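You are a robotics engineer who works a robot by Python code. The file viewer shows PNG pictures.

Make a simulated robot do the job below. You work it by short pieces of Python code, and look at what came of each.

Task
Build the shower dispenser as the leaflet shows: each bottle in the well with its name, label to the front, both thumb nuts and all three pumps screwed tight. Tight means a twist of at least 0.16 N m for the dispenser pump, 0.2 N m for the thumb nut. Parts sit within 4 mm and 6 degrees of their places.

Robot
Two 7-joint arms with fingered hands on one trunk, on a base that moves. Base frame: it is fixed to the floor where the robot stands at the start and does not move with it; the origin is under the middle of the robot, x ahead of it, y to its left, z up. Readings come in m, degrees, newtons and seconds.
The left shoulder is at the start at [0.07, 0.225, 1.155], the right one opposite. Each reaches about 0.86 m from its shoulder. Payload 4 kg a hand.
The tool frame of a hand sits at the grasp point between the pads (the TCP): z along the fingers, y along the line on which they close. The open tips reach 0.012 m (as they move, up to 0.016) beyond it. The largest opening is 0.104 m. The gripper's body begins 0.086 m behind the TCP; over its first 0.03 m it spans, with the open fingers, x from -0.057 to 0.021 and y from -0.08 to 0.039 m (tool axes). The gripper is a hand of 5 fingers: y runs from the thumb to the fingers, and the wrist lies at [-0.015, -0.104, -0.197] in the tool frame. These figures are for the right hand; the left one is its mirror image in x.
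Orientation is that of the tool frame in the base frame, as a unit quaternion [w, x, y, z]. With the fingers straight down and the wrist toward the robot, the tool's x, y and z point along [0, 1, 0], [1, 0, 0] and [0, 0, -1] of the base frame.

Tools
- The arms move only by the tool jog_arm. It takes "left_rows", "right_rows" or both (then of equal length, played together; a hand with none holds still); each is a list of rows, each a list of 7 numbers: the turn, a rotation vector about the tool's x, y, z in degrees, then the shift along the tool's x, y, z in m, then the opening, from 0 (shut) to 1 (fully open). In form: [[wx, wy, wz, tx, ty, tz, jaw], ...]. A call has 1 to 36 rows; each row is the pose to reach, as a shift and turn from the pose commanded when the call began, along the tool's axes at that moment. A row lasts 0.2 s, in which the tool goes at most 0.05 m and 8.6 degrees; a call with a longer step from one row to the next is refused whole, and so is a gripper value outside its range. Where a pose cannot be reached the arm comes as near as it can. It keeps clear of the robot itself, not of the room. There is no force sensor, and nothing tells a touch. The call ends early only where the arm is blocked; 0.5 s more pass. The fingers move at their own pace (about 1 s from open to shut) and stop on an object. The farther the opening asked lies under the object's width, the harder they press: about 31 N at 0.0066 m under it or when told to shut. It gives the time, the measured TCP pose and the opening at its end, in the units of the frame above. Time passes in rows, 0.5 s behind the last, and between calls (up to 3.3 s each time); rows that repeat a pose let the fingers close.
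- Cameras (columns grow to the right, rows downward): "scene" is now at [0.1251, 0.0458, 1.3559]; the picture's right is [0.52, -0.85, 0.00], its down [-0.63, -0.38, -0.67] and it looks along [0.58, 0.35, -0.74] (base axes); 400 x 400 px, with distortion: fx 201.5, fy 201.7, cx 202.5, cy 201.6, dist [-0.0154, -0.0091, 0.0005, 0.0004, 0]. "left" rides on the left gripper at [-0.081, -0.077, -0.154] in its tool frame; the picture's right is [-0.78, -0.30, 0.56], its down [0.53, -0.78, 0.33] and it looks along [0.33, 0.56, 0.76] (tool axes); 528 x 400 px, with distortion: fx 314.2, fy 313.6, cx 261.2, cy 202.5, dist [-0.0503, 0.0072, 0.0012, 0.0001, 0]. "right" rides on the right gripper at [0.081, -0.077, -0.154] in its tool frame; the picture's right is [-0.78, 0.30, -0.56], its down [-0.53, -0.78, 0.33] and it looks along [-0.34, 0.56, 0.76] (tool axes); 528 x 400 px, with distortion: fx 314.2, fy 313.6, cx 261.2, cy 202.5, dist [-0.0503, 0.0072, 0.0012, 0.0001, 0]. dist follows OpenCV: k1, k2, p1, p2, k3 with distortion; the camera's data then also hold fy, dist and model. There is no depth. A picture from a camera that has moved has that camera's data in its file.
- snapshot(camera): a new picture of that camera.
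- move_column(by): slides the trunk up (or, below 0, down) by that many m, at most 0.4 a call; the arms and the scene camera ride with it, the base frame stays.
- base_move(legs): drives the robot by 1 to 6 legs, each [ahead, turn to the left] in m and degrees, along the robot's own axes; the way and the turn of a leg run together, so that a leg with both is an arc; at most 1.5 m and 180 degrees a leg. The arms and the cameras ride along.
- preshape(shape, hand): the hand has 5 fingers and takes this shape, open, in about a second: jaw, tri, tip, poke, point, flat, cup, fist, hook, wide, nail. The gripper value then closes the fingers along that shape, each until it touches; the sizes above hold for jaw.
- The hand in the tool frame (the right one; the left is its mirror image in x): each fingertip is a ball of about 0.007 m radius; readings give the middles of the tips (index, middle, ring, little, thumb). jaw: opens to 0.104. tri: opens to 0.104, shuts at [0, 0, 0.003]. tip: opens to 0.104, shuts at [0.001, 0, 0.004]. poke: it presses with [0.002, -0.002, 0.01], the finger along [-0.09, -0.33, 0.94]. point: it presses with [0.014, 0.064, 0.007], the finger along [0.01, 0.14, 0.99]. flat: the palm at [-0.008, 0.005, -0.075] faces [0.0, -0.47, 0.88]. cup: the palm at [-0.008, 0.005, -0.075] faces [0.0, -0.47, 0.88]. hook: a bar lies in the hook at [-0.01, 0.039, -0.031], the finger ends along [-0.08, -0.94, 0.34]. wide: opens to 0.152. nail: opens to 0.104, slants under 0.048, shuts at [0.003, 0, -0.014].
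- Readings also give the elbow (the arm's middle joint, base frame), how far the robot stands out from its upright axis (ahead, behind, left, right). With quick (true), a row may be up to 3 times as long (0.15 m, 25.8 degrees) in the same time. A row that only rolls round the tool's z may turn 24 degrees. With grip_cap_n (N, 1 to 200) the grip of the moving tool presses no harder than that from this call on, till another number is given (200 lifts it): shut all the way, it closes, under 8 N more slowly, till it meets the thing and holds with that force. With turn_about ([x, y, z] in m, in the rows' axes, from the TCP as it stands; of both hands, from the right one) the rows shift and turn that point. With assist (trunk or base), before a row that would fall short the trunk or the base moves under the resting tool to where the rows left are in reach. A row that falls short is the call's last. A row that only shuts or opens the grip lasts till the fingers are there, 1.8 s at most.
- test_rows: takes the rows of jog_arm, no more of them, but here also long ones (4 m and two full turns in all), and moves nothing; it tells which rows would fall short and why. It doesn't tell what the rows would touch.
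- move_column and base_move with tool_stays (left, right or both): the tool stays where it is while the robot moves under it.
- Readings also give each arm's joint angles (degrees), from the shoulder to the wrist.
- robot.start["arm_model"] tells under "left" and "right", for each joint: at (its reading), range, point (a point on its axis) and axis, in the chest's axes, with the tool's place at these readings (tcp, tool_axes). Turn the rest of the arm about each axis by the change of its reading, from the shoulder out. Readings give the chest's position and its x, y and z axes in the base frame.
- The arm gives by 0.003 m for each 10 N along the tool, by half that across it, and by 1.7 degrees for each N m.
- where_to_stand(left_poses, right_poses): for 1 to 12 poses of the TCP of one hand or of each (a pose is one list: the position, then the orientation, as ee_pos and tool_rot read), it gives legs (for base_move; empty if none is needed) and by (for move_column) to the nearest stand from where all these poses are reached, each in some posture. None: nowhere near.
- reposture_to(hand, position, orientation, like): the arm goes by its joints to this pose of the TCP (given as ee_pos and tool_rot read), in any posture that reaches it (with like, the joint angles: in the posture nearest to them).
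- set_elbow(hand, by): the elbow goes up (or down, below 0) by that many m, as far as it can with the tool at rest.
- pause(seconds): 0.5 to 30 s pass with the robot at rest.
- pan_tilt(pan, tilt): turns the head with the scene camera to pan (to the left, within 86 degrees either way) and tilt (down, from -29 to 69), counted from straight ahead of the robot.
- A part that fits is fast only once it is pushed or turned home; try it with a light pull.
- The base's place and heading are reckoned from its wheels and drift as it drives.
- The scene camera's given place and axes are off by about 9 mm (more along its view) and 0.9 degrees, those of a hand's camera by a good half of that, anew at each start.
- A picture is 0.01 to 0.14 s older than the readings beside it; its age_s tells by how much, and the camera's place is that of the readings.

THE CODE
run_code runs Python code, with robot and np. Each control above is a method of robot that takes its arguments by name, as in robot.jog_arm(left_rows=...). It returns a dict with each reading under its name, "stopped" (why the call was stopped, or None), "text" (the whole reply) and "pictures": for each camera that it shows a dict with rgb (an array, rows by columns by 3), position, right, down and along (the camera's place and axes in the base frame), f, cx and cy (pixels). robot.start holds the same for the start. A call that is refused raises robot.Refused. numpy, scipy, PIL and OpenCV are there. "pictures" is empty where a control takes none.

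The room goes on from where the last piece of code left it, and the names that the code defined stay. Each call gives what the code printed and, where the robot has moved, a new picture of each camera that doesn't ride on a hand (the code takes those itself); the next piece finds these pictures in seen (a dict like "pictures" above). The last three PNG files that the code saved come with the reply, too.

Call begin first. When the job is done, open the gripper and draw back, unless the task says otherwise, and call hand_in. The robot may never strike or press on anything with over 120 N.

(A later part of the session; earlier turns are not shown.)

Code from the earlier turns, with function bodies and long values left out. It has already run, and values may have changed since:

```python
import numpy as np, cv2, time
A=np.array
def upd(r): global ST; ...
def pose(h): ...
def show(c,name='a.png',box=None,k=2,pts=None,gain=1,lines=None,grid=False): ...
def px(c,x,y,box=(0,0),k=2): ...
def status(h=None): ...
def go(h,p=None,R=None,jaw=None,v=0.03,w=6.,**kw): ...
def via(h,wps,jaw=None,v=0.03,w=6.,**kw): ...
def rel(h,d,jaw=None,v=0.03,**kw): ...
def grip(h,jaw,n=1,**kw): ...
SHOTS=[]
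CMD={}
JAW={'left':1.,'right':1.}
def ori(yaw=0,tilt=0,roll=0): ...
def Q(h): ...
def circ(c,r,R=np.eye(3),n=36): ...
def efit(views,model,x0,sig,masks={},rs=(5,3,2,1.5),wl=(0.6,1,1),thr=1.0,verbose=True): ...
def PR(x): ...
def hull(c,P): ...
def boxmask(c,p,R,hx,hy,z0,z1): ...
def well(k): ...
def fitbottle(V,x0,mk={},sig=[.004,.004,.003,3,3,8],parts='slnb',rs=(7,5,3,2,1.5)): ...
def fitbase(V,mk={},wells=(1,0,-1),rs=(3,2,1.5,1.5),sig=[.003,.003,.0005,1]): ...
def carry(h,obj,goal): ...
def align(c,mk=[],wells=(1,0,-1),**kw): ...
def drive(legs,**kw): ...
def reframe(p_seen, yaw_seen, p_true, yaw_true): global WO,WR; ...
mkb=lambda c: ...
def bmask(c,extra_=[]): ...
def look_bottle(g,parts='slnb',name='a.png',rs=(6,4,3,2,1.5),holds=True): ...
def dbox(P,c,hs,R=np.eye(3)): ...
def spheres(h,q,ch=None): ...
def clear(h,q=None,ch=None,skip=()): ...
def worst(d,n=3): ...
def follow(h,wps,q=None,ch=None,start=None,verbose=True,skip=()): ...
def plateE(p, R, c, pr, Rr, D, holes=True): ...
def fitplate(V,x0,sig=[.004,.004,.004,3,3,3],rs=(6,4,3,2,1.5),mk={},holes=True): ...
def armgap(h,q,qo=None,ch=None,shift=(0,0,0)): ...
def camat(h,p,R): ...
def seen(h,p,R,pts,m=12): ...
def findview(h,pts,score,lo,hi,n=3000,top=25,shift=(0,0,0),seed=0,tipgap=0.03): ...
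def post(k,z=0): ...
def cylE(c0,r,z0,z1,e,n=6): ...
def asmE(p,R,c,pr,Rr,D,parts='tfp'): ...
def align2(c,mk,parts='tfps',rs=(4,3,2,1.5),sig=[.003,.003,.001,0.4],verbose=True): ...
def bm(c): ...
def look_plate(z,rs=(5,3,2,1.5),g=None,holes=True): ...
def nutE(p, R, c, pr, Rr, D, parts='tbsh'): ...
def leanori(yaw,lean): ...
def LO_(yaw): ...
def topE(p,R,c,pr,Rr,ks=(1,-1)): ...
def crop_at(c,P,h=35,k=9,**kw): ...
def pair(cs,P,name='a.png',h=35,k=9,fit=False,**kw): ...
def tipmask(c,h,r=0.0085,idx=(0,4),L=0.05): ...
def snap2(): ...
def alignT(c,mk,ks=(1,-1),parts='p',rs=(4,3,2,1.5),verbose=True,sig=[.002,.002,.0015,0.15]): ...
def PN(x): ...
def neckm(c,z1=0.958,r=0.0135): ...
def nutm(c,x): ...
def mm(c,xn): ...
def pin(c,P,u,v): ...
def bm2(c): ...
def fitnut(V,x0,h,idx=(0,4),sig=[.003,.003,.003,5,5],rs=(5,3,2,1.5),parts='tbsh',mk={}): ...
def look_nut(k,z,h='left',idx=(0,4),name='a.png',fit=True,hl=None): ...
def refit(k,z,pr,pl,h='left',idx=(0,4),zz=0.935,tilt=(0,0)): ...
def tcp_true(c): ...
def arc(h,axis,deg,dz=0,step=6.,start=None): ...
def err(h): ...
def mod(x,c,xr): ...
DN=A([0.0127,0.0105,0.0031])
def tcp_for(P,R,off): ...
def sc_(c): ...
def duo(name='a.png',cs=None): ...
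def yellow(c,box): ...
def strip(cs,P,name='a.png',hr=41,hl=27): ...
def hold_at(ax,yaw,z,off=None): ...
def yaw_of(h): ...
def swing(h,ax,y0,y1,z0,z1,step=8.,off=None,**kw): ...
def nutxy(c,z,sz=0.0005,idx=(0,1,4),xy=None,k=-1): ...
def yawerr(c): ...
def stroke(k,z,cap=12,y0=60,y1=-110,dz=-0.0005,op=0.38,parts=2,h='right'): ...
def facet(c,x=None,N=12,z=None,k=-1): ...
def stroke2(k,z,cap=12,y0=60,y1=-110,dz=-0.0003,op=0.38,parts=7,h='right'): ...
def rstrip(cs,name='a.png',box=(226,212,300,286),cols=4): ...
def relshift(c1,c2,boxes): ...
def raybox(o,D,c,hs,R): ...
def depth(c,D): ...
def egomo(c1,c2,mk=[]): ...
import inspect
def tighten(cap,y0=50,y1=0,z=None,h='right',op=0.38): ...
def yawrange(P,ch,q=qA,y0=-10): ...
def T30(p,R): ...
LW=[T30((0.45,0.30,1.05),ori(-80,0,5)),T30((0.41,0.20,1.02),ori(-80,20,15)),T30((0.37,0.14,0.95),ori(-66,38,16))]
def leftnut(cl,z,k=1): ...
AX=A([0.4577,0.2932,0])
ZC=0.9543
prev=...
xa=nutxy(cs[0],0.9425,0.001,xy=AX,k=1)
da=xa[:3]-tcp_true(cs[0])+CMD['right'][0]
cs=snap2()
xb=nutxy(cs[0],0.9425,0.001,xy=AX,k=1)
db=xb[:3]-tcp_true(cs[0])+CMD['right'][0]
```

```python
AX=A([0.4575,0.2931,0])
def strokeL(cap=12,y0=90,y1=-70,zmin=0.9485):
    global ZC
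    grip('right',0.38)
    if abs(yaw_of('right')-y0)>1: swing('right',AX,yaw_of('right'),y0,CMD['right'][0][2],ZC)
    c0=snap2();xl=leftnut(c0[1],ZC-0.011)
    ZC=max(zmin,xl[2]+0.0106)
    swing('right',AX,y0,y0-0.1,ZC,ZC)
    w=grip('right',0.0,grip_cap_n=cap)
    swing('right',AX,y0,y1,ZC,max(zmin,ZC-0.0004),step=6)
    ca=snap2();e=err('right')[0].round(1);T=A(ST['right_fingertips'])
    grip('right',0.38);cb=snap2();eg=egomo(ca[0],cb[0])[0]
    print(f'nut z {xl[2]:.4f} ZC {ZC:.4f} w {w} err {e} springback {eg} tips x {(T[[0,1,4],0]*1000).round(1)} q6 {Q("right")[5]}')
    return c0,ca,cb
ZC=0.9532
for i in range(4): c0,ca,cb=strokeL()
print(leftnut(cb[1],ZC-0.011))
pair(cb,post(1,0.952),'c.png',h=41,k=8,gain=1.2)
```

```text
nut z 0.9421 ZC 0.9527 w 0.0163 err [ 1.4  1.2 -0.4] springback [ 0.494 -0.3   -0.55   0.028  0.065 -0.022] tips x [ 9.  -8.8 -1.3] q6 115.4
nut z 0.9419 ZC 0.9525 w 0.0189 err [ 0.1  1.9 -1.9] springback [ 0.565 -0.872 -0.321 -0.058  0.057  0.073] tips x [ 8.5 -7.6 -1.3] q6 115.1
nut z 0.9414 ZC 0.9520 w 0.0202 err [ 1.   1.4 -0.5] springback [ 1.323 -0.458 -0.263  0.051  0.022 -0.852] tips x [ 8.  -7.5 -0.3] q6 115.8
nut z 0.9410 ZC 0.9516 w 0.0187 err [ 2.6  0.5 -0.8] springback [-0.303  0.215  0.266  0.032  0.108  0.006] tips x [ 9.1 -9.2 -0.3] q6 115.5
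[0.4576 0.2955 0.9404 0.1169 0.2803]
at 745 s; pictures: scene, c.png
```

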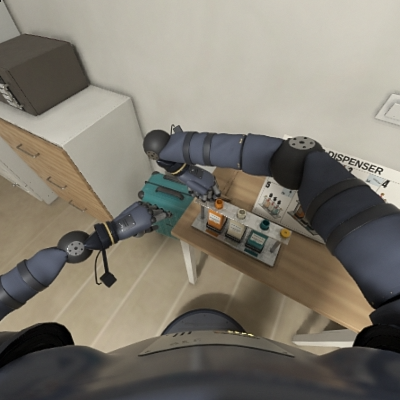

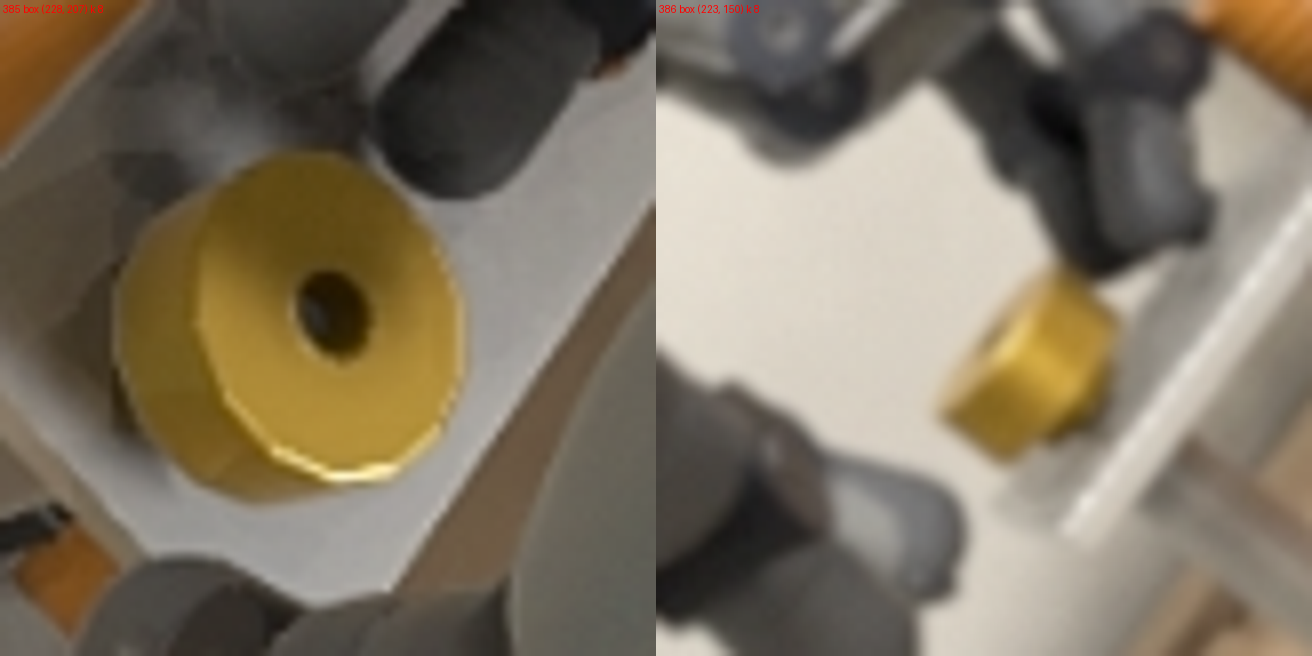

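```python
for i in range(4): c0,ca,cb=strokeL(y1=-60)
print(leftnut(cb[1],ZC-0.011))
pair(cb,post(1,0.952),'c.png',h=41,k=8,gain=1.2)
```

```text
nut z 0.9406 ZC 0.9512 w 0.0194 err [-0.3  2.3 -0.6] springback [ 0.941  0.711 -0.181  0.055  0.001  0.092] tips x [ 8.  -7.9 -0.6] q6 115.2
nut z 0.9395 ZC 0.9501 w 0.0183 err [ 0.1  0.9 -1.7] springback [ 0.903  0.466  0.889  0.059  0.017 -0.809] tips x [ 8.5 -9.2 -0.5] q6 115.6
nut z 0.9398 ZC 0.9504 w 0.0196 err [ 1.1  1.7 -0.7] springback [ 0.58  -0.754 -0.032 -0.01  -0.001 -0.018] tips x [ 9.1 -9.1 -1.1] q6 115.1
nut z 0.9394 ZC 0.9500 w 0.0184 err [ 0.6  1.4 -0.2] springback [-0.199 -0.726  0.319  0.007 -0.032 -0.03 ] tips x [ 8.8 -9.3 -0.1] q6 115.6
[0.4576 0.2956 0.939  0.1894 0.2719]
at 800 s; pictures: scene, c.png
```

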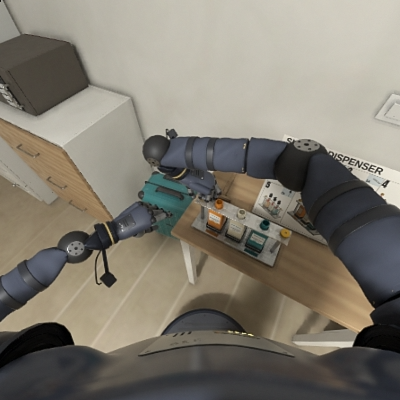

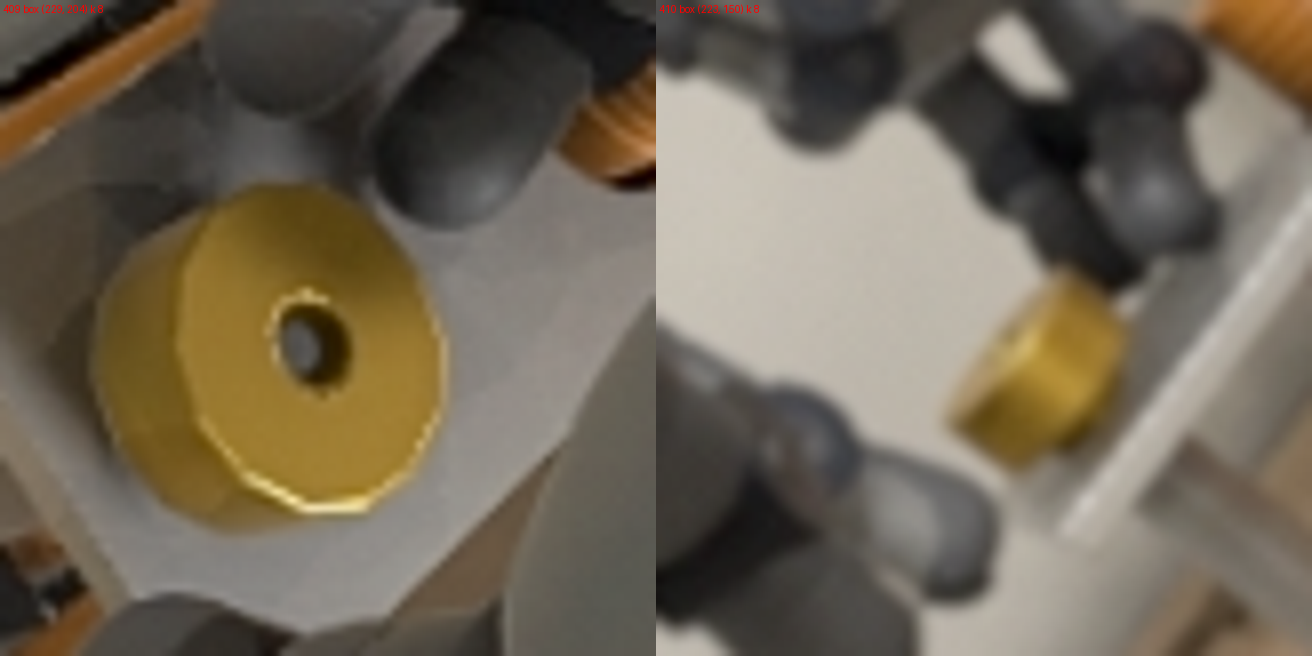

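```python
def watch(cap,y0,ys,k=1,z=None,nz=0.939):
    z=ZC if z is None else z
    grip('right',0.38);swing('right',AX,yaw_of('right'),y0,CMD['right'][0][2],z)
    c=snap2();x=nutxy(c[0],nz,0.001,xy=AX+[0,0.002,0],k=k);print('open',x[:3],facet(c[0],x)[0][14],err('right')[1].round(2));out=[c]
    grip('right',0.0,grip_cap_n=cap);prev=y0
    for y in ys:
        swing('right',AX,prev,y,z,z,step=4);prev=y
        c=snap2();x=nutxy(c[0],nz,0.001,xy=x,k=k);T=A(ST['right_fingertips']);out.append(c)
        print(y,facet(c[0],x)[0][14],'err',err('right')[0].round(1),err('right')[1].round(2),(T[[0,1,4],:2]*1000).round(1).tolist())
    robot.pause(seconds=0.5);ca=snap2()
    grip('right',0.38);cb=snap2();x=nutxy(cb[0],nz,0.001,xy=x,k=k);out.append(cb)
    print('open',x[:3],facet(cb[0],x)[0][14],'springback',egomo(ca[0],cb[0])[0],err('right')[1].round(2))
    return out
ZC=0.9492
o=watch(12,90,[70,50,30,10,-10,-30])
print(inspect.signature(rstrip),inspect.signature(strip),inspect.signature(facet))
```

```text
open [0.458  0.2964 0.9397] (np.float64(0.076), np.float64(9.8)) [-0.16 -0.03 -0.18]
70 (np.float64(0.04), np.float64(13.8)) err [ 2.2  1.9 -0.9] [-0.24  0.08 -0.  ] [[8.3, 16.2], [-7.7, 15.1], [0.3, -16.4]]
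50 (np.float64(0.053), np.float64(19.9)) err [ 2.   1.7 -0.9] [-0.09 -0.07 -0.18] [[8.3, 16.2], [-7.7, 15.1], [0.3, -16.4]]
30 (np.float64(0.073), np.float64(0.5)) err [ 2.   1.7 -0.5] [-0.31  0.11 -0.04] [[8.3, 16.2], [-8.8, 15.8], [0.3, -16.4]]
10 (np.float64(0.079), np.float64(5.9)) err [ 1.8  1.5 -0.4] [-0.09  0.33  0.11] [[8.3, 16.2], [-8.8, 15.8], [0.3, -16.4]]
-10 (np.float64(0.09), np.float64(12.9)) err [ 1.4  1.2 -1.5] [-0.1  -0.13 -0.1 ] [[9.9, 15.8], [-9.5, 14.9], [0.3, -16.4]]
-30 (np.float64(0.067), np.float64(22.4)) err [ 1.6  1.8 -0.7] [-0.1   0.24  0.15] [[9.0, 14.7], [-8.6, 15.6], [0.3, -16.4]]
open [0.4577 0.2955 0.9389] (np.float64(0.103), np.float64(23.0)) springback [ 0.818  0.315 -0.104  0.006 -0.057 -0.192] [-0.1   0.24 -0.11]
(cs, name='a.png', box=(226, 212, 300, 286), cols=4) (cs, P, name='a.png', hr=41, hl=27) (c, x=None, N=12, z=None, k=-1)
at 818 s; pictures: scene
```

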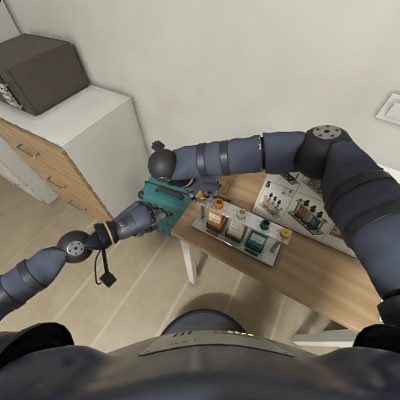

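```python
ZC=0.9488
o=watch(16,70,[60,50,40,30,20,10,0])
rstrip([c[0] for c in o],'a.png',cols=5)
print(relshift(o[0][1],o[-1][1],[(310,150,400,240),(380,60,460,130),(340,250,400,300)]))
```

```text
open [0.4579 0.2946 0.9387] (np.float64(0.083), np.float64(24.7)) [ 0.24  0.08 -0.15]
60 (np.float64(0.065), np.float64(17.7)) err [ 1.6  0.9 -1.3] [-0.15  0.17  0.23] [[9.4, 15.3], [-8.7, 15.5], [-1.8, -14.6]]
50 (np.float64(0.086), np.float64(9.4)) err [ 1.7  0.8 -1. ] [-0.23  0.12  0.19] [[9.4, 15.3], [-8.9, 15.0], [-1.3, -16.1]]
40 (np.float64(0.074), np.float64(25.6)) err [ 1.6  0.7 -0.5] [ 0.16 -0.04  0.45] [[7.5, 15.7], [-8.9, 15.0], [-1.3, -16.1]]
30 (np.float64(0.124), np.float64(16.5)) err [ 1.5  0.8 -0.6] [-0.26  0.    0.42] [[7.5, 15.7], [-8.9, 15.0], [-2.9, -16.2]]
20 (np.float64(0.09), np.float64(7.4)) err [ 1.7  0.7 -0.9] [-0.04  0.11  0.55] [[7.5, 15.7], [-8.9, 15.0], [-2.9, -16.2]]
10 (np.float64(0.105), np.float64(25.0)) err [ 1.5  0.9 -0.9] [-0.14  0.08  0.45] [[7.5, 15.7], [-9.0, 15.5], [-3.6, -15.3]]
0 (np.float64(0.027), np.float64(19.0)) err [ 1.6  0.7 -0.7] [-0.02  0.11  0.61] [[7.5, 15.7], [-9.0, 15.5], [-1.3, -16.0]]
open [0.4582 0.2963 0.9379] (np.float64(0.102), np.float64(19.2)) springback [ 0.191  0.683  1.093  0.065 -0.09  -0.299] [-0.18  0.32  0.16]
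Traceback (most recent call last):
  File "code168", line 3, in <module>
    rstrip([c[0] for c in o],'a.png',cols=5)
    ~~~~~~^^^^^^^^^^^^^^^^^^^^^^^^^^^^^^^^^^
  File "code120", line 12, in rstrip
    sheet([c[0] for c in cs],name,cols=cols,k=330/(box[2]-box[0]),box=box,gain=1.3)
           ~^^^
KeyError: 0
at 833 s; pictures: scene
```

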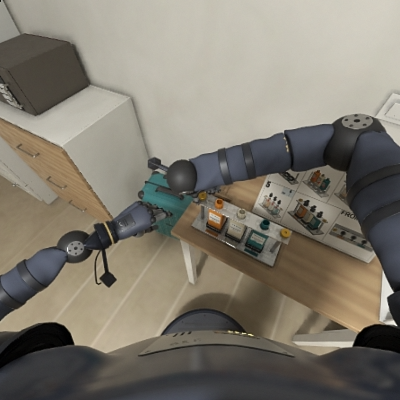

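```python
o=watch(21,60,[50,40,30,20,10,0],nz=0.9385)
rstrip(o,'a.png',cols=4)
print(relshift(o[0][1],o[-1][1],[(310,150,400,240),(380,60,460,130),(340,250,400,300)]))
```

```text
open [0.4585 0.2963 0.9388] (np.float64(0.083), np.float64(16.8)) [ 0.17  0.15 -0.13]
50 (np.float64(0.065), np.float64(15.5)) err [ 2.7  3.8 -0.9] [ 0.16 -0.03  0.19] [[9.1, 14.4], [-8.2, 14.2], [-2.4, -16.8]]
40 (np.float64(0.026), np.float64(16.2)) err [ 1.4  1.8 -1.2] [0.35 0.08 0.34] [[9.1, 14.4], [-10.2, 15.7], [-4.7, -16.0]]
30 (np.float64(0.076), np.float64(14.8)) err [ 2.6  0.7 -1.7] [-0.15  0.05  0.42] [[9.4, 15.0], [-9.5, 13.7], [-4.0, -15.7]]
20 (np.float64(0.069), np.float64(13.1)) err [ 0.9  2.4 -2.2] [ 0.08 -0.21  0.55] [[9.8, 12.5], [-9.3, 14.7], [2.2, -16.2]]
10 (np.float64(0.129), np.float64(5.5)) err [ 0.8  4.3 -0.7] [0.   0.   0.56] [[9.1, 13.5], [-9.3, 14.7], [0.9, -15.7]]
0 (np.float64(0.084), np.float64(3.1)) err [ 1.3  4.6 -1.4] [0.07 0.25 0.97] [[9.1, 13.5], [-9.5, 15.9], [-1.7, -15.7]]
open [0.4587 0.2952 0.9388] (np.float64(0.079), np.float64(2.0)) springback [ 0.661 -3.157 -0.492 -0.22   0.026 -0.647] [ 0.07  0.25 -0.09]
[(-0.08, 0.15, 1.0), (-0.06, 0.16, 1.0), (-0.06, 0.13, 1.0)]
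at 846 s; pictures: scene, a.png
```

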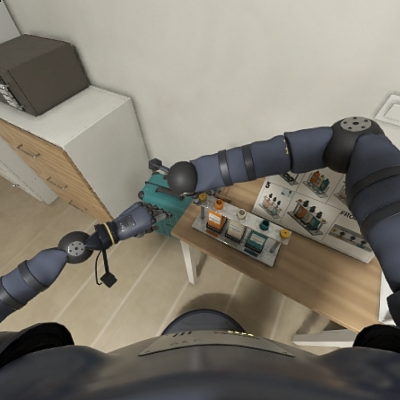

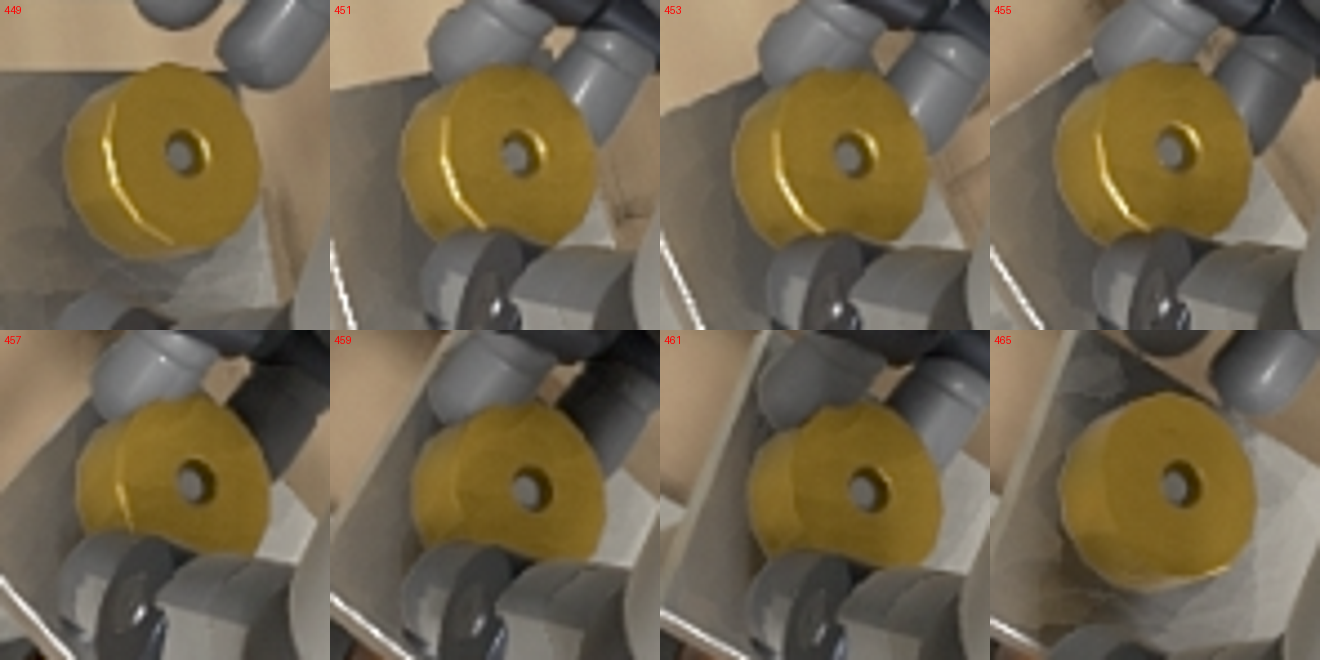

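```python
o=watch(24,50,[42,34,26,18,10],nz=0.9385)
rstrip(o,'a.png',cols=4)
print(relshift(o[0][1],o[-1][1],[(310,150,400,240),(380,60,460,130),(340,250,400,300)]))
```

```text
open [0.4594 0.2959 0.9392] (np.float64(0.102), np.float64(4.9)) [-0.07  0.09  0.19]
42 (np.float64(0.096), np.float64(3.3)) err [-0.2  1.5 -1.5] [ 0.1   0.06 -0.02] [[8.6, 15.2], [-8.7, 15.0], [-2.7, -16.1]]
34 (np.float64(0.077), np.float64(4.5)) err [ 0.2  1.4 -1.2] [ 0.11 -0.2   0.33] [[9.2, 13.2], [-8.1, 14.6], [-4.4, -14.5]]
26 (np.float64(0.049), np.float64(21.4)) err [ 2.4 -0.8 -1.7] [-0.1  -0.05  0.17] [[9.9, 14.8], [-10.3, 10.8], [-2.8, -14.8]]
18 (np.float64(0.004), np.float64(18.0)) err [ 1.8 -1.7 -1.5] [-0.36 -0.01  0.61] [[11.2, 14.8], [-8.8, 12.5], [-2.9, -14.5]]
10 (np.float64(0.064), np.float64(25.3)) err [ 1.2 -1.7 -0.1] [-0.25  0.05  0.56] [[11.2, 14.8], [-8.8, 12.5], [-1.7, -16.1]]
open [0.4572 0.2954 0.9383] (np.float64(0.094), np.float64(19.6)) springback [ 0.435  0.83  -0.073  0.067  0.031 -0.441] [-0.17  0.19 -0.01]
[(0.02, -0.05, 1.0), (0.04, 0.0, 1.0), (-0.01, -0.05, 1.0)]
at 858 s; pictures: scene, a.png
```

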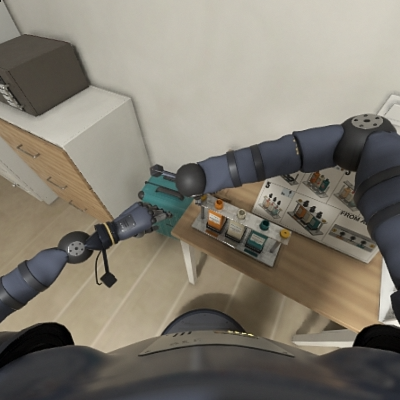

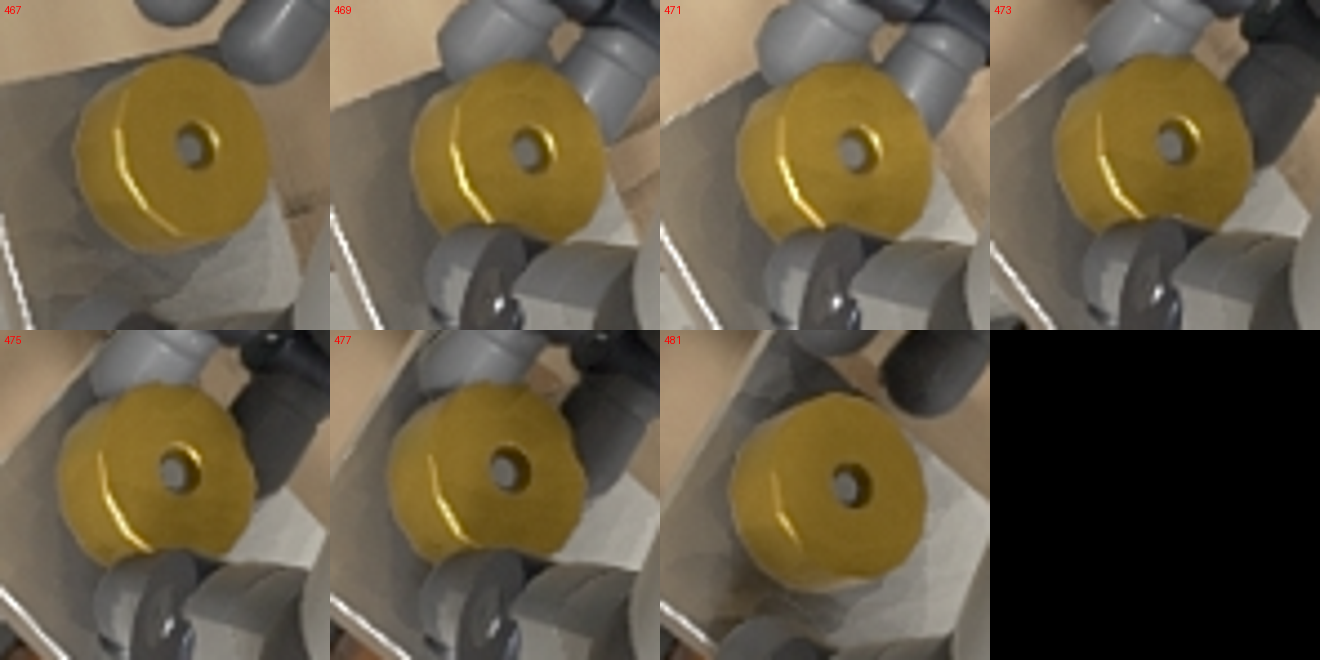

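```python
o=watch(30,50,[42,34,26,18,10,2],nz=0.9385)
rstrip(o,'a.png',cols=4)
print(relshift(o[0][1],o[-1][1],[(310,150,400,240),(380,60,460,130),(340,250,400,300)]))
```

```text
open [0.4596 0.2952 0.939 ] (np.float64(0.063), np.float64(18.9)) [0.09 0.07 0.19]
42 (np.float64(0.013), np.float64(21.8)) err [ 3.8 -0.3 -1. ] [-0.04 -0.16 -0.02] [[17.6, 11.5], [-7.7, 12.2], [1.2, -16.5]]
34 (np.float64(0.054), np.float64(17.1)) err [ 4.1 -0.3 -1.8] [ 0.21 -0.15 -0.24] [[15.7, 10.7], [-6.9, 13.5], [-1.7, -15.6]]
26 (np.float64(0.063), np.float64(16.4)) err [ 4.1  1.1 -1. ] [ 0.2  -0.16  0.4 ] [[4.5, 13.3], [-6.0, 12.2], [-4.1, -17.4]]
18 (np.float64(0.069), np.float64(18.2)) err [ 4.   0.6 -1. ] [ 0.08 -0.22  0.49] [[6.7, 14.1], [-5.2, 13.8], [-4.5, -15.7]]
10 (np.float64(0.061), np.float64(11.2)) err [ 3.8  0.4 -1. ] [-0.11 -0.03  0.45] [[6.7, 14.1], [-6.3, 13.4], [-4.5, -15.7]]
2 (np.float64(0.077), np.float64(6.3)) err [ 4.  -0.5 -0.6] [-0.31 -0.18  0.59] [[6.7, 14.1], [-6.3, 13.4], [-3.6, -16.9]]
open [0.4572 0.2956 0.9383] (np.float64(0.107), np.float64(2.0)) springback [-2.176  1.499  0.012  0.074  0.264 -0.531] [-0.27  0.18  0.25]
[(0.07, -0.25, 1.0), (0.06, -0.19, 1.0), (0.01, -0.32, 0.99)]
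at 868 s; pictures: scene, a.png
```

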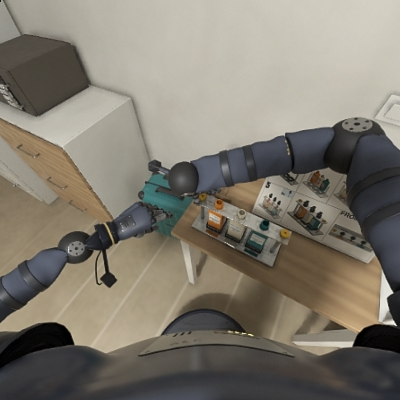

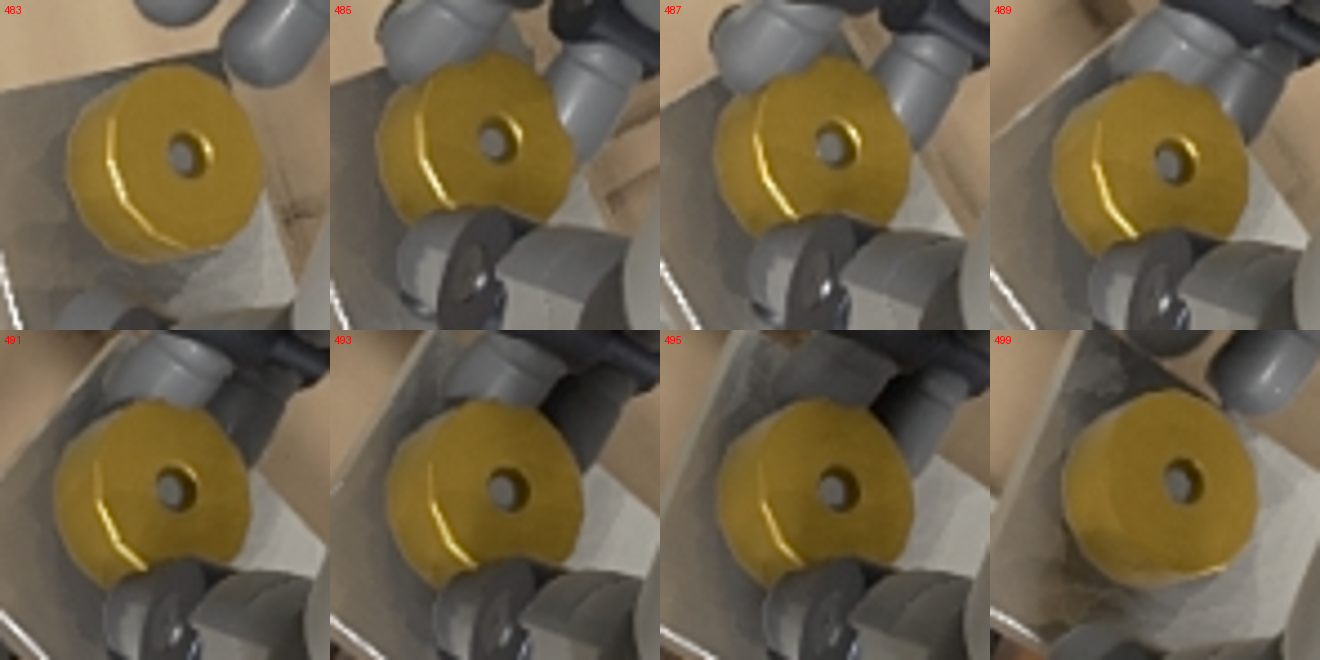

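```python
rel('right',[0,0,0.03],v=0.01,grip_cap_n=12);rel('right',[0,0,0.05],v=0.02)
go('right',CMD['right'][0],ori(50))
via('left',[LW[1],LW[0]],v=0.025)
drive([[-0.05,0]]);drive([[0,-30.4]]);robot.pan_tilt(pan=0,tilt=50);status()
AX=A([0.4688,0.0242,0])
wps=[(hold_at(AX,50,1.02)),(hold_at(AX,50,0.975))]
follow('right',wps)
for w in wps: go('right',*w,v=0.015)
c=snap2()[0];x=nutxy(c,0.9385,0.001,xy=[0.467,0.026],k=-1);print(x,x[:3]-tcp_true(c)+CMD['right'][0])
show(c,'a.png')
```

```text
chest [-0.0166 -0.0002  1.2699] heading 30.46
chest [-0.0135  0.0025  1.2684] heading 0.04
left p [0.4789 0.2912 1.0501] z [ 0.085  0.016 -0.996] y [ 0.168 -0.986 -0.002] w 0.0476 q [43.6, 60.8, -32.2, 101.4, 98.4, -81.8, -52.9] elb [0.186 0.51  1.16 ]
right p [0.4919 0.0166 1.0274] z [-0.005  0.002 -1.   ] y [ 0.944  0.33  -0.004] w 0.0405 q [96.5, 22.8, -105.2, 111.2, -126.4, 65.6, -99.0] elb [ 0.366 -0.333  1.298]
t 878.3 chest [-0.0135  0.0025  1.2684]
   [  95   28 -105  112 -117   47 -134] err 0.0 m 32 el [ 0.36 -0.36  1.29] [('palm-disp', 0.1), ('palm-strut', 0.14), ('wrist-disp', 0.141)]
   [  90   28 -107  110 -124   45 -132] err 0.0 m 33 el [ 0.36 -0.36  1.26] [('palm-disp', 0.055), ('wrist-disp', 0.097), ('palm-strut', 0.13)]
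[ 0.4674  0.0269  0.9384 -0.0005 -0.0085] [0.4677 0.0259 0.9389]
at 882 s; pictures: scene, a.png
```

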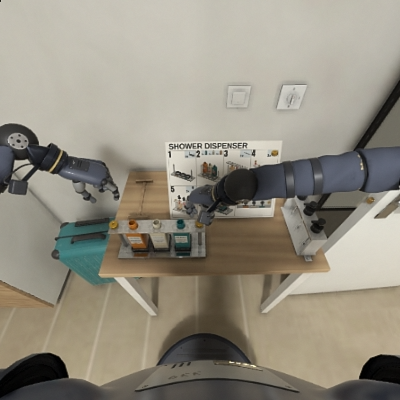

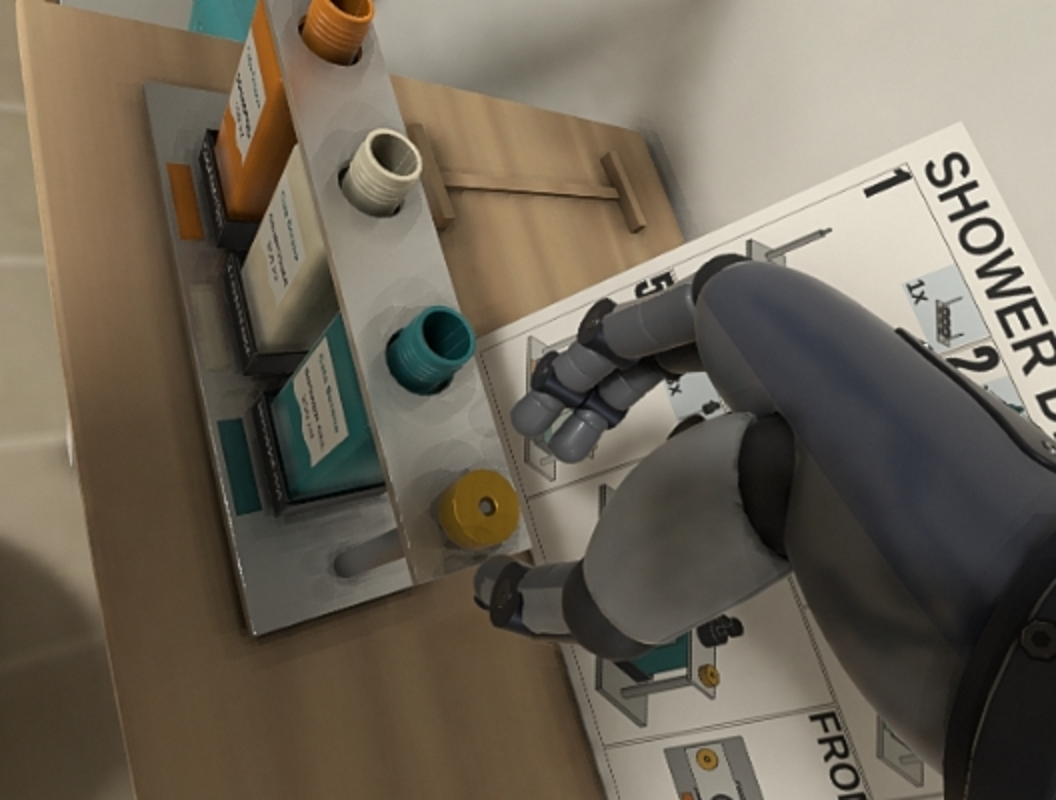

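```python
AX=A([0.4680,0.0255,0]);ZC=0.9482
go('right',*hold_at(AX,50,ZC),v=0.006)
c=snap2()[0];x=nutxy(c,0.9385,0.001,xy=[0.467,0.026],k=-1);print(x,x[:3]-tcp_true(c)+CMD['right'][0],pose('right')[1].T@(x[:3]-tcp_true(c)))
AX[:2]=(AX[:2]+(x[:3]-tcp_true(c)+CMD['right'][0])[:2])/2;print(AX)
o=watch(24,30,[22,14,6,-2,-10,-18],k=-1,nz=0.9385)
rstrip(o,'a.png',cols=4)
```

```text
[ 0.4662  0.0256  0.9386  0.0007 -0.0099] [0.4664 0.0252 0.9384] [ 0.001  -0.0003  0.0098]
[0.4672 0.0253 0.    ]
open [0.4667 0.0251 0.9379] (np.float64(0.046), np.float64(2.1)) [ 0.36 -0.21 -0.04]
22 (np.float64(0.064), np.float64(4.6)) err [-0.4  0.7  0.2] [ 0.3  -0.13  0.27] [[9.8, 12.8], [-10.5, 13.9], [-1.8, -17.1]]
14 (np.float64(0.058), np.float64(5.0)) err [ 0.3 -0.4  0.4] [ 0.29 -0.15  0.25] [[9.8, 12.8], [-10.5, 13.9], [-1.3, -15.8]]
6 (np.float64(0.024), np.float64(13.8)) err [-0.6  1.1 -0.2] [ 0.3  -0.28  0.41] [[9.3, 12.6], [-8.0, 15.1], [-2.8, -16.0]]
-2 (np.float64(0.066), np.float64(5.9)) err [-0.8  2.7  0.5] [ 0.15 -0.21  0.52] [[9.3, 12.6], [-9.9, 15.4], [-2.8, -16.0]]
-10 (np.float64(0.089), np.float64(21.0)) err [-0.4  2.5  0.5] [0.23 0.02 0.62] [[9.3, 12.6], [-9.8, 14.9], [-0.8, -16.6]]
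-18 (np.float64(0.069), np.float64(13.0)) err [0.7 1.4 0.5] [ 0.   -0.11  0.69] [[9.3, 12.6], [-9.8, 14.9], [-0.8, -16.6]]
open [0.4658 0.0253 0.9386] (np.float64(0.056), np.float64(15.6)) springback [ 0.189 -1.85   0.589 -0.06   0.018 -0.453] [-0.11 -0.    0.18]
at 895 s; pictures: scene, a.png
```

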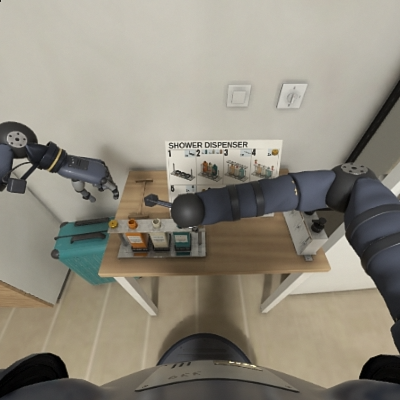

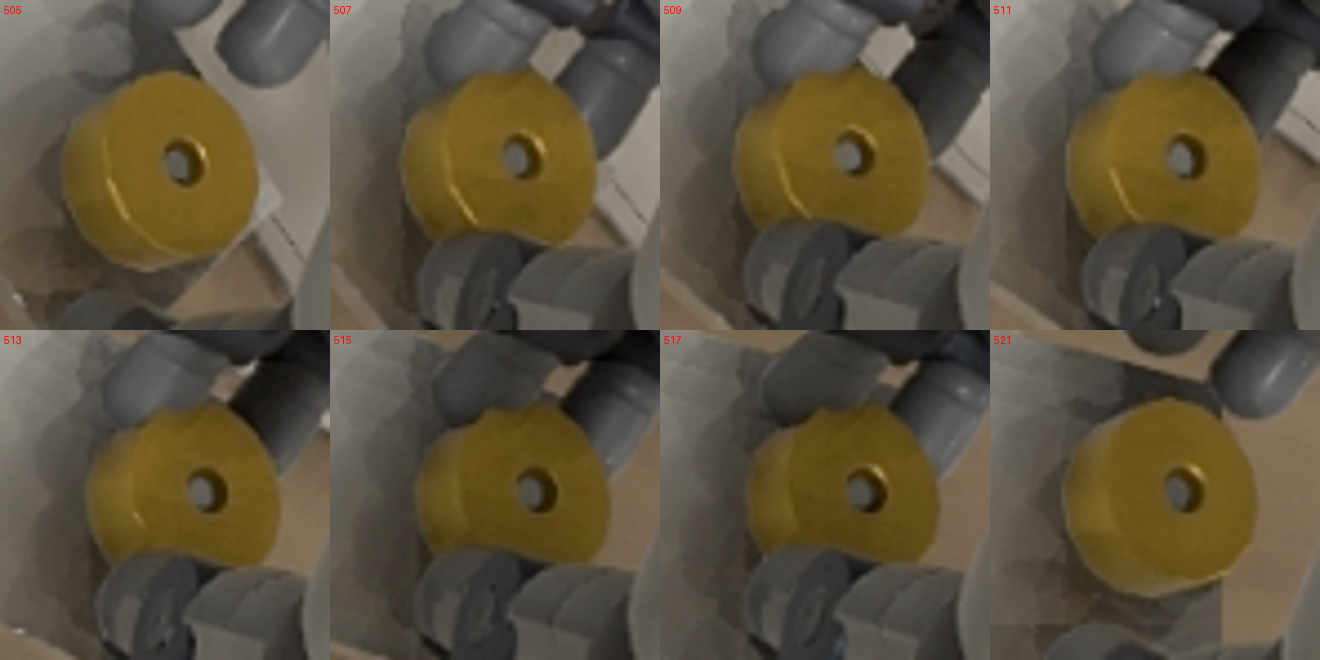

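```python
o=watch(28,30,[22,14,6,-2,-10,-18],k=-1,nz=0.9385)
rstrip(o,'a.png',cols=4)
print(relshift(o[0][1],o[-1][1],[(310,150,400,240),(380,60,460,130),(340,250,400,300)]))
show(o[-1][1],'b.png')
```

```text
open [0.4669 0.0258 0.9386] (np.float64(0.067), np.float64(14.1)) [ 0.1  -0.21  0.42]
22 (np.float64(0.091), np.float64(11.3)) err [ 0.8 -0.5  0.1] [0.28 0.23 0.27] [[7.8, 14.2], [-11.6, 12.3], [-2.9, -15.9]]
14 (np.float64(0.042), np.float64(8.4)) err [1.5 0.1 0. ] [0.44 0.14 0.25] [[8.6, 15.0], [-13.4, 8.1], [-4.2, -15.5]]
6 (np.float64(0.083), np.float64(15.1)) err [ 1.8 -5.2  0. ] [-0.28 -0.3  -0.04] [[6.5, 16.3], [-7.9, 7.9], [-2.3, -15.8]]
-2 (np.float64(0.13), np.float64(16.6)) err [ 1.3 -5.5  0. ] [-0.07 -0.25  0.04] [[5.8, 15.5], [-8.2, 9.1], [-4.3, -15.8]]
  off right [-0.0002 -0.009  -0.002 ] [-0.5356 -0.4    -0.3526] [  80.2   13.1 -102.2  107.8 -139.1   92.3  -70.1]
Traceback (most recent call last):
  File "code174", line 1, in <module>
    o=watch(28,30,[22,14,6,-2,-10,-18],k=-1,nz=0.9385)
  File "code167", line 7, in watch
    swing('right',AX,prev,y,z,z,step=4);prev=y
    ~~~~~^^^^^^^^^^^^^^^^^^^^^^^^^^^^^^
  File "code113", line 9, in swing
    n=int(np.ceil(abs(y1-y0)/step));return play(h,[hold_at(ax,y0+(y1-y0)*i/n,z0+(z1-z0)*i/n,off) for i in range(1,n+1)],**kw)
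                                           ~~~~^^^^^^^^^^^^^^^^^^^^^^^^^^^^^^^^^^^^^^^^^^^^^^^^^^^^^^^^^^^^^^^^^^^^^^^^^^^^^^
Short: right
at 903 s; pictures: scene
```

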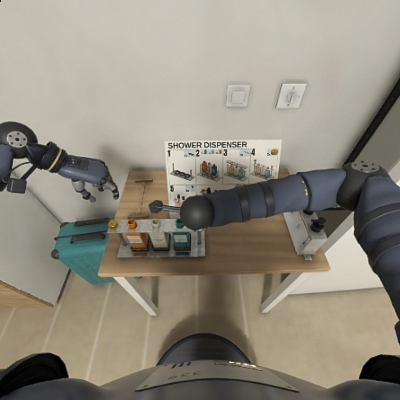

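```python
ca=snap2();print(A(ST['right_fingertips'])[[0,1,4]],CMD['right'][0],pose('right')[0],yaw_of('right'))
grip('right',0.38,grip_cap_n=12)
cb=snap2();print(CMD['right'][0],pose('right')[0],egomo(ca[0],cb[0]))
x=nutxy(cb[0],0.9385,0.001,xy=[0.467,0.026],k=-1);print(x,facet(cb[0],x)[0][14])
print(relshift(SHOTS[-14+1] if False else o[0][1],cb[1],[(20,20,200,200),(330,20,520,200),(300,200,520,390)]))
show(ca[0],'a.png');show(cb[0],'b.png');show(cb[1],'c.png')
```

```text
[[ 0.0092  0.0161  0.0047]
 [-0.0093  0.0029  0.0006]
 [-0.0021 -0.0132  0.0014]] [0.466  0.0165 0.9462] [0.466  0.0165 0.9462] -10.350654892063183
  off right [0.002  0.0094 0.0029] [0.5688 0.0583 0.4742] [  80.2   12.7 -102.   107.4 -139.    91.6  -70.3]
Traceback (most recent call last):
  File "code175", line 2, in <module>
    grip('right',0.38,grip_cap_n=12)
    ~~~~^^^^^^^^^^^^^^^^^^^^^^^^^^^^
Short: right
at 904 s; pictures: scene
```

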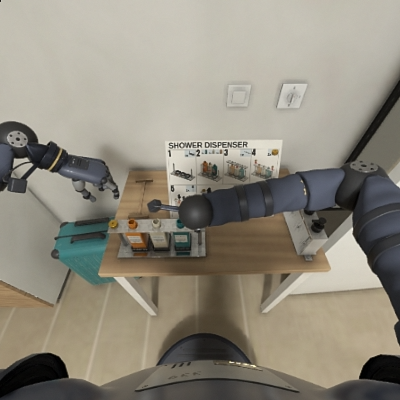

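```python
cb=snap2();print(CMD['right'][0],pose('right')[0],JAW,ST['right_width'])
x=nutxy(cb[0],0.9385,0.001,xy=[0.467,0.026],k=-1);print(x,facet(cb[0],x)[0][14])
print(relshift(o[0][1],cb[1],[(20,20,200,200),(330,20,520,200),(300,200,520,390)]))
show(ca[0],'a.png');show(cb[0],'b.png');show(cb[1],'c.png',pts=[post(1,0.949),post(-1,0.949)]+[np.r_[well(k)[:2],0.9555] for k in (-1,0,1)])
```

```text
[0.468  0.0259 0.9491] [0.468  0.0259 0.9491] {'left': 0.45, 'right': 0.38} 0.0406
[ 0.4666  0.0261  0.9387 -0.0047 -0.0035] (np.float64(0.065), np.float64(13.9))
[(0.11, 0.18, 1.0), (0.41, -0.16, 1.0), (0.99, 0.98, 1.0)]
at 904 s; pictures: a.png, b.png, c.png
```

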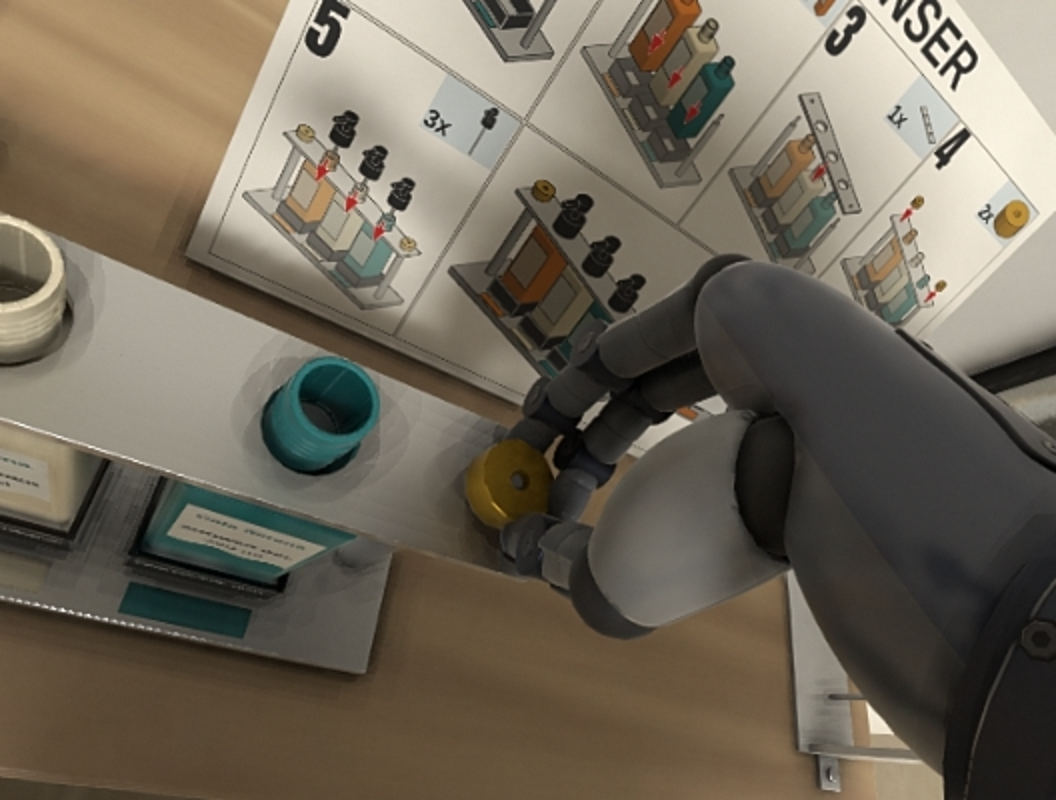

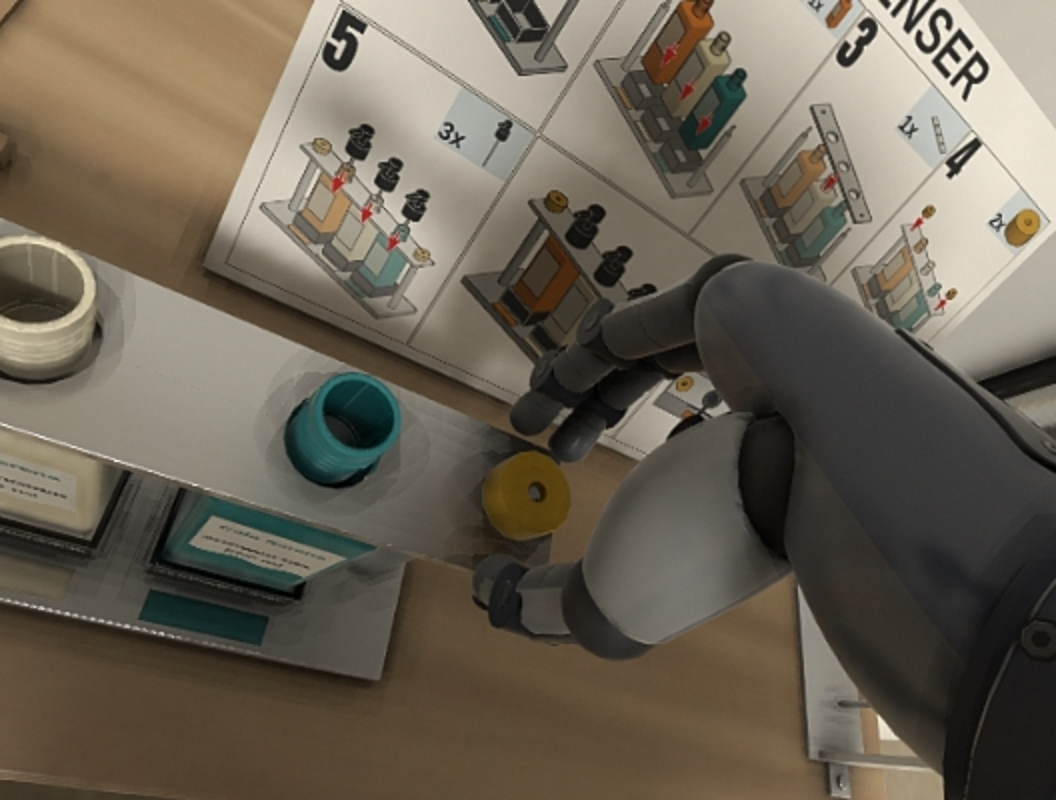

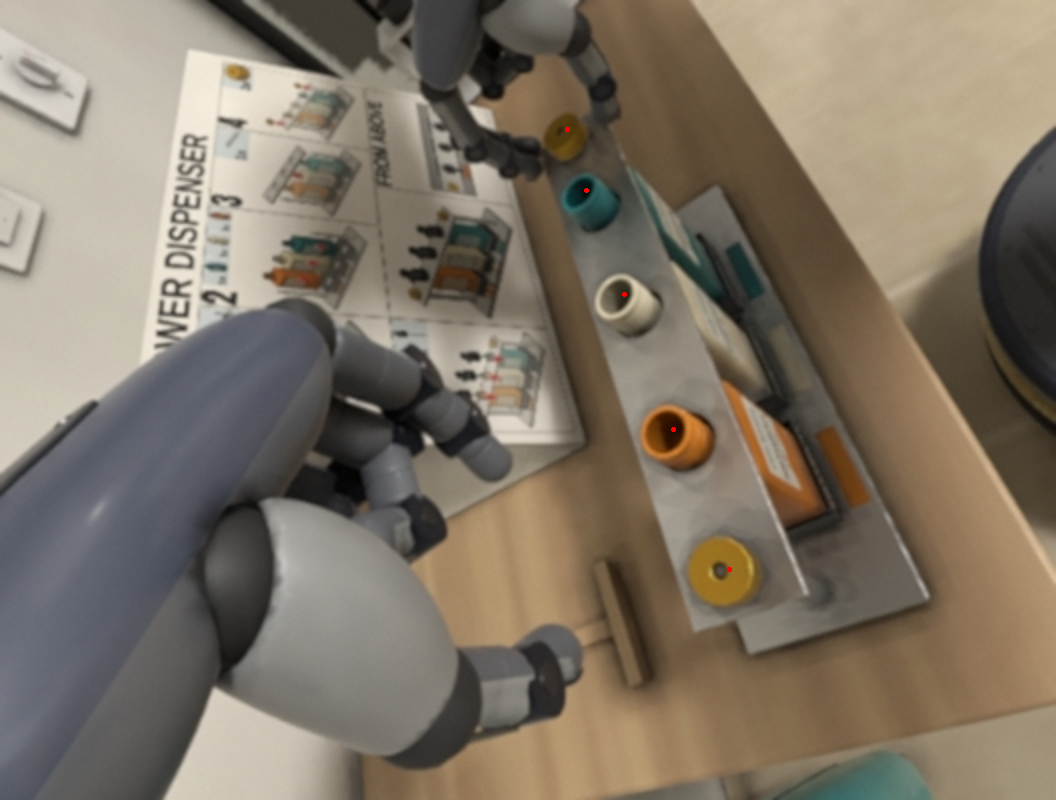

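```python
def watch(cap,y0,ys,k=1,z=None,nz=0.939,lim=4.0):
    z=ZC if z is None else z
    grip('right',0.38);swing('right',AX,yaw_of('right'),y0,CMD['right'][0][2],z)
    c=snap2();x=nutxy(c[0],nz,0.001,xy=AX+[0,0.001,0],k=k);print('open',x[:3],facet(c[0],x)[0][14],err('right')[1].round(2),(pose('right')[1].T@(x[:3]-tcp_true(c[0]))*1000).round(1));out=[c]
    e0=err('right')[0]
    grip('right',0.0,grip_cap_n=cap);prev=y0
    for y in ys:
        swing('right',AX,prev,y,z,z,step=4,tol=0.012);prev=y
        c=snap2();x=nutxy(c[0],nz,0.001,xy=x,k=k);T=A(ST['right_fingertips']);out.append(c)
        print(y,facet(c[0],x)[0][14],'err',err('right')[0].round(1),err('right')[1].round(2),(T[[0,1,4],:2]*1000).round(1).tolist())
        if np.linalg.norm((err('right')[0]-e0)[:2])>lim: break
    robot.pause(seconds=0.5);ca=snap2()
    grip('right',0.38);cb=snap2();x=nutxy(cb[0],nz,0.001,xy=x,k=k);out.append(cb)
    print('open',x[:3],facet(cb[0],x)[0][14],'springback',egomo(ca[0],cb[0])[0],err('right')[1].round(2))
    return out
d=(x[:3]-tcp_true(cb[0])+CMD['right'][0]);print(d,AX)
AX[:2]=(AX[:2]+d[:2])/2
o=watch(24,25,[17,9,1,-7,-15,-23,-31],k=-1,nz=0.9385)
rstrip(o,'a.png',cols=4)
```

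```text
[0.4688 0.026  0.9404] [0.4672 0.0253 0.    ]
open [0.4667 0.0274 0.9386] (np.float64(0.058), np.float64(13.7)) [ 0.26 -0.01  0.25] [-0.8  2.2  9. ]
17 (np.float64(0.1), np.float64(13.0)) err [-2.2  1.1 -1.2] [0.18 0.18 0.23] [[8.6, 15.4], [-9.7, 15.0], [-3.1, -15.5]]
9 (np.float64(0.089), np.float64(11.2)) err [-2.2  1.3 -1.3] [0.   0.   0.53] [[9.0, 13.5], [-9.9, 15.6], [-4.1, -15.7]]
1 (np.float64(0.035), np.float64(11.0)) err [-0.8  2.1 -0.5] [0.07 0.25 0.55] [[8.8, 13.1], [-7.1, 16.5], [2.5, -15.2]]
-7 (np.float64(0.04), np.float64(19.0)) err [ 0.9  2.2 -0.5] [ 0.24 -0.08  0.82] [[9.0, 12.1], [-8.2, 16.3], [1.0, -15.5]]
open [0.4678 0.0249 0.9395] (np.float64(0.07), np.float64(9.9)) springback [-0.564 -4.155  0.203 -0.079  0.477 -0.767] [0.07 0.36 0.1 ]
at 914 s; pictures: scene, a.png
```

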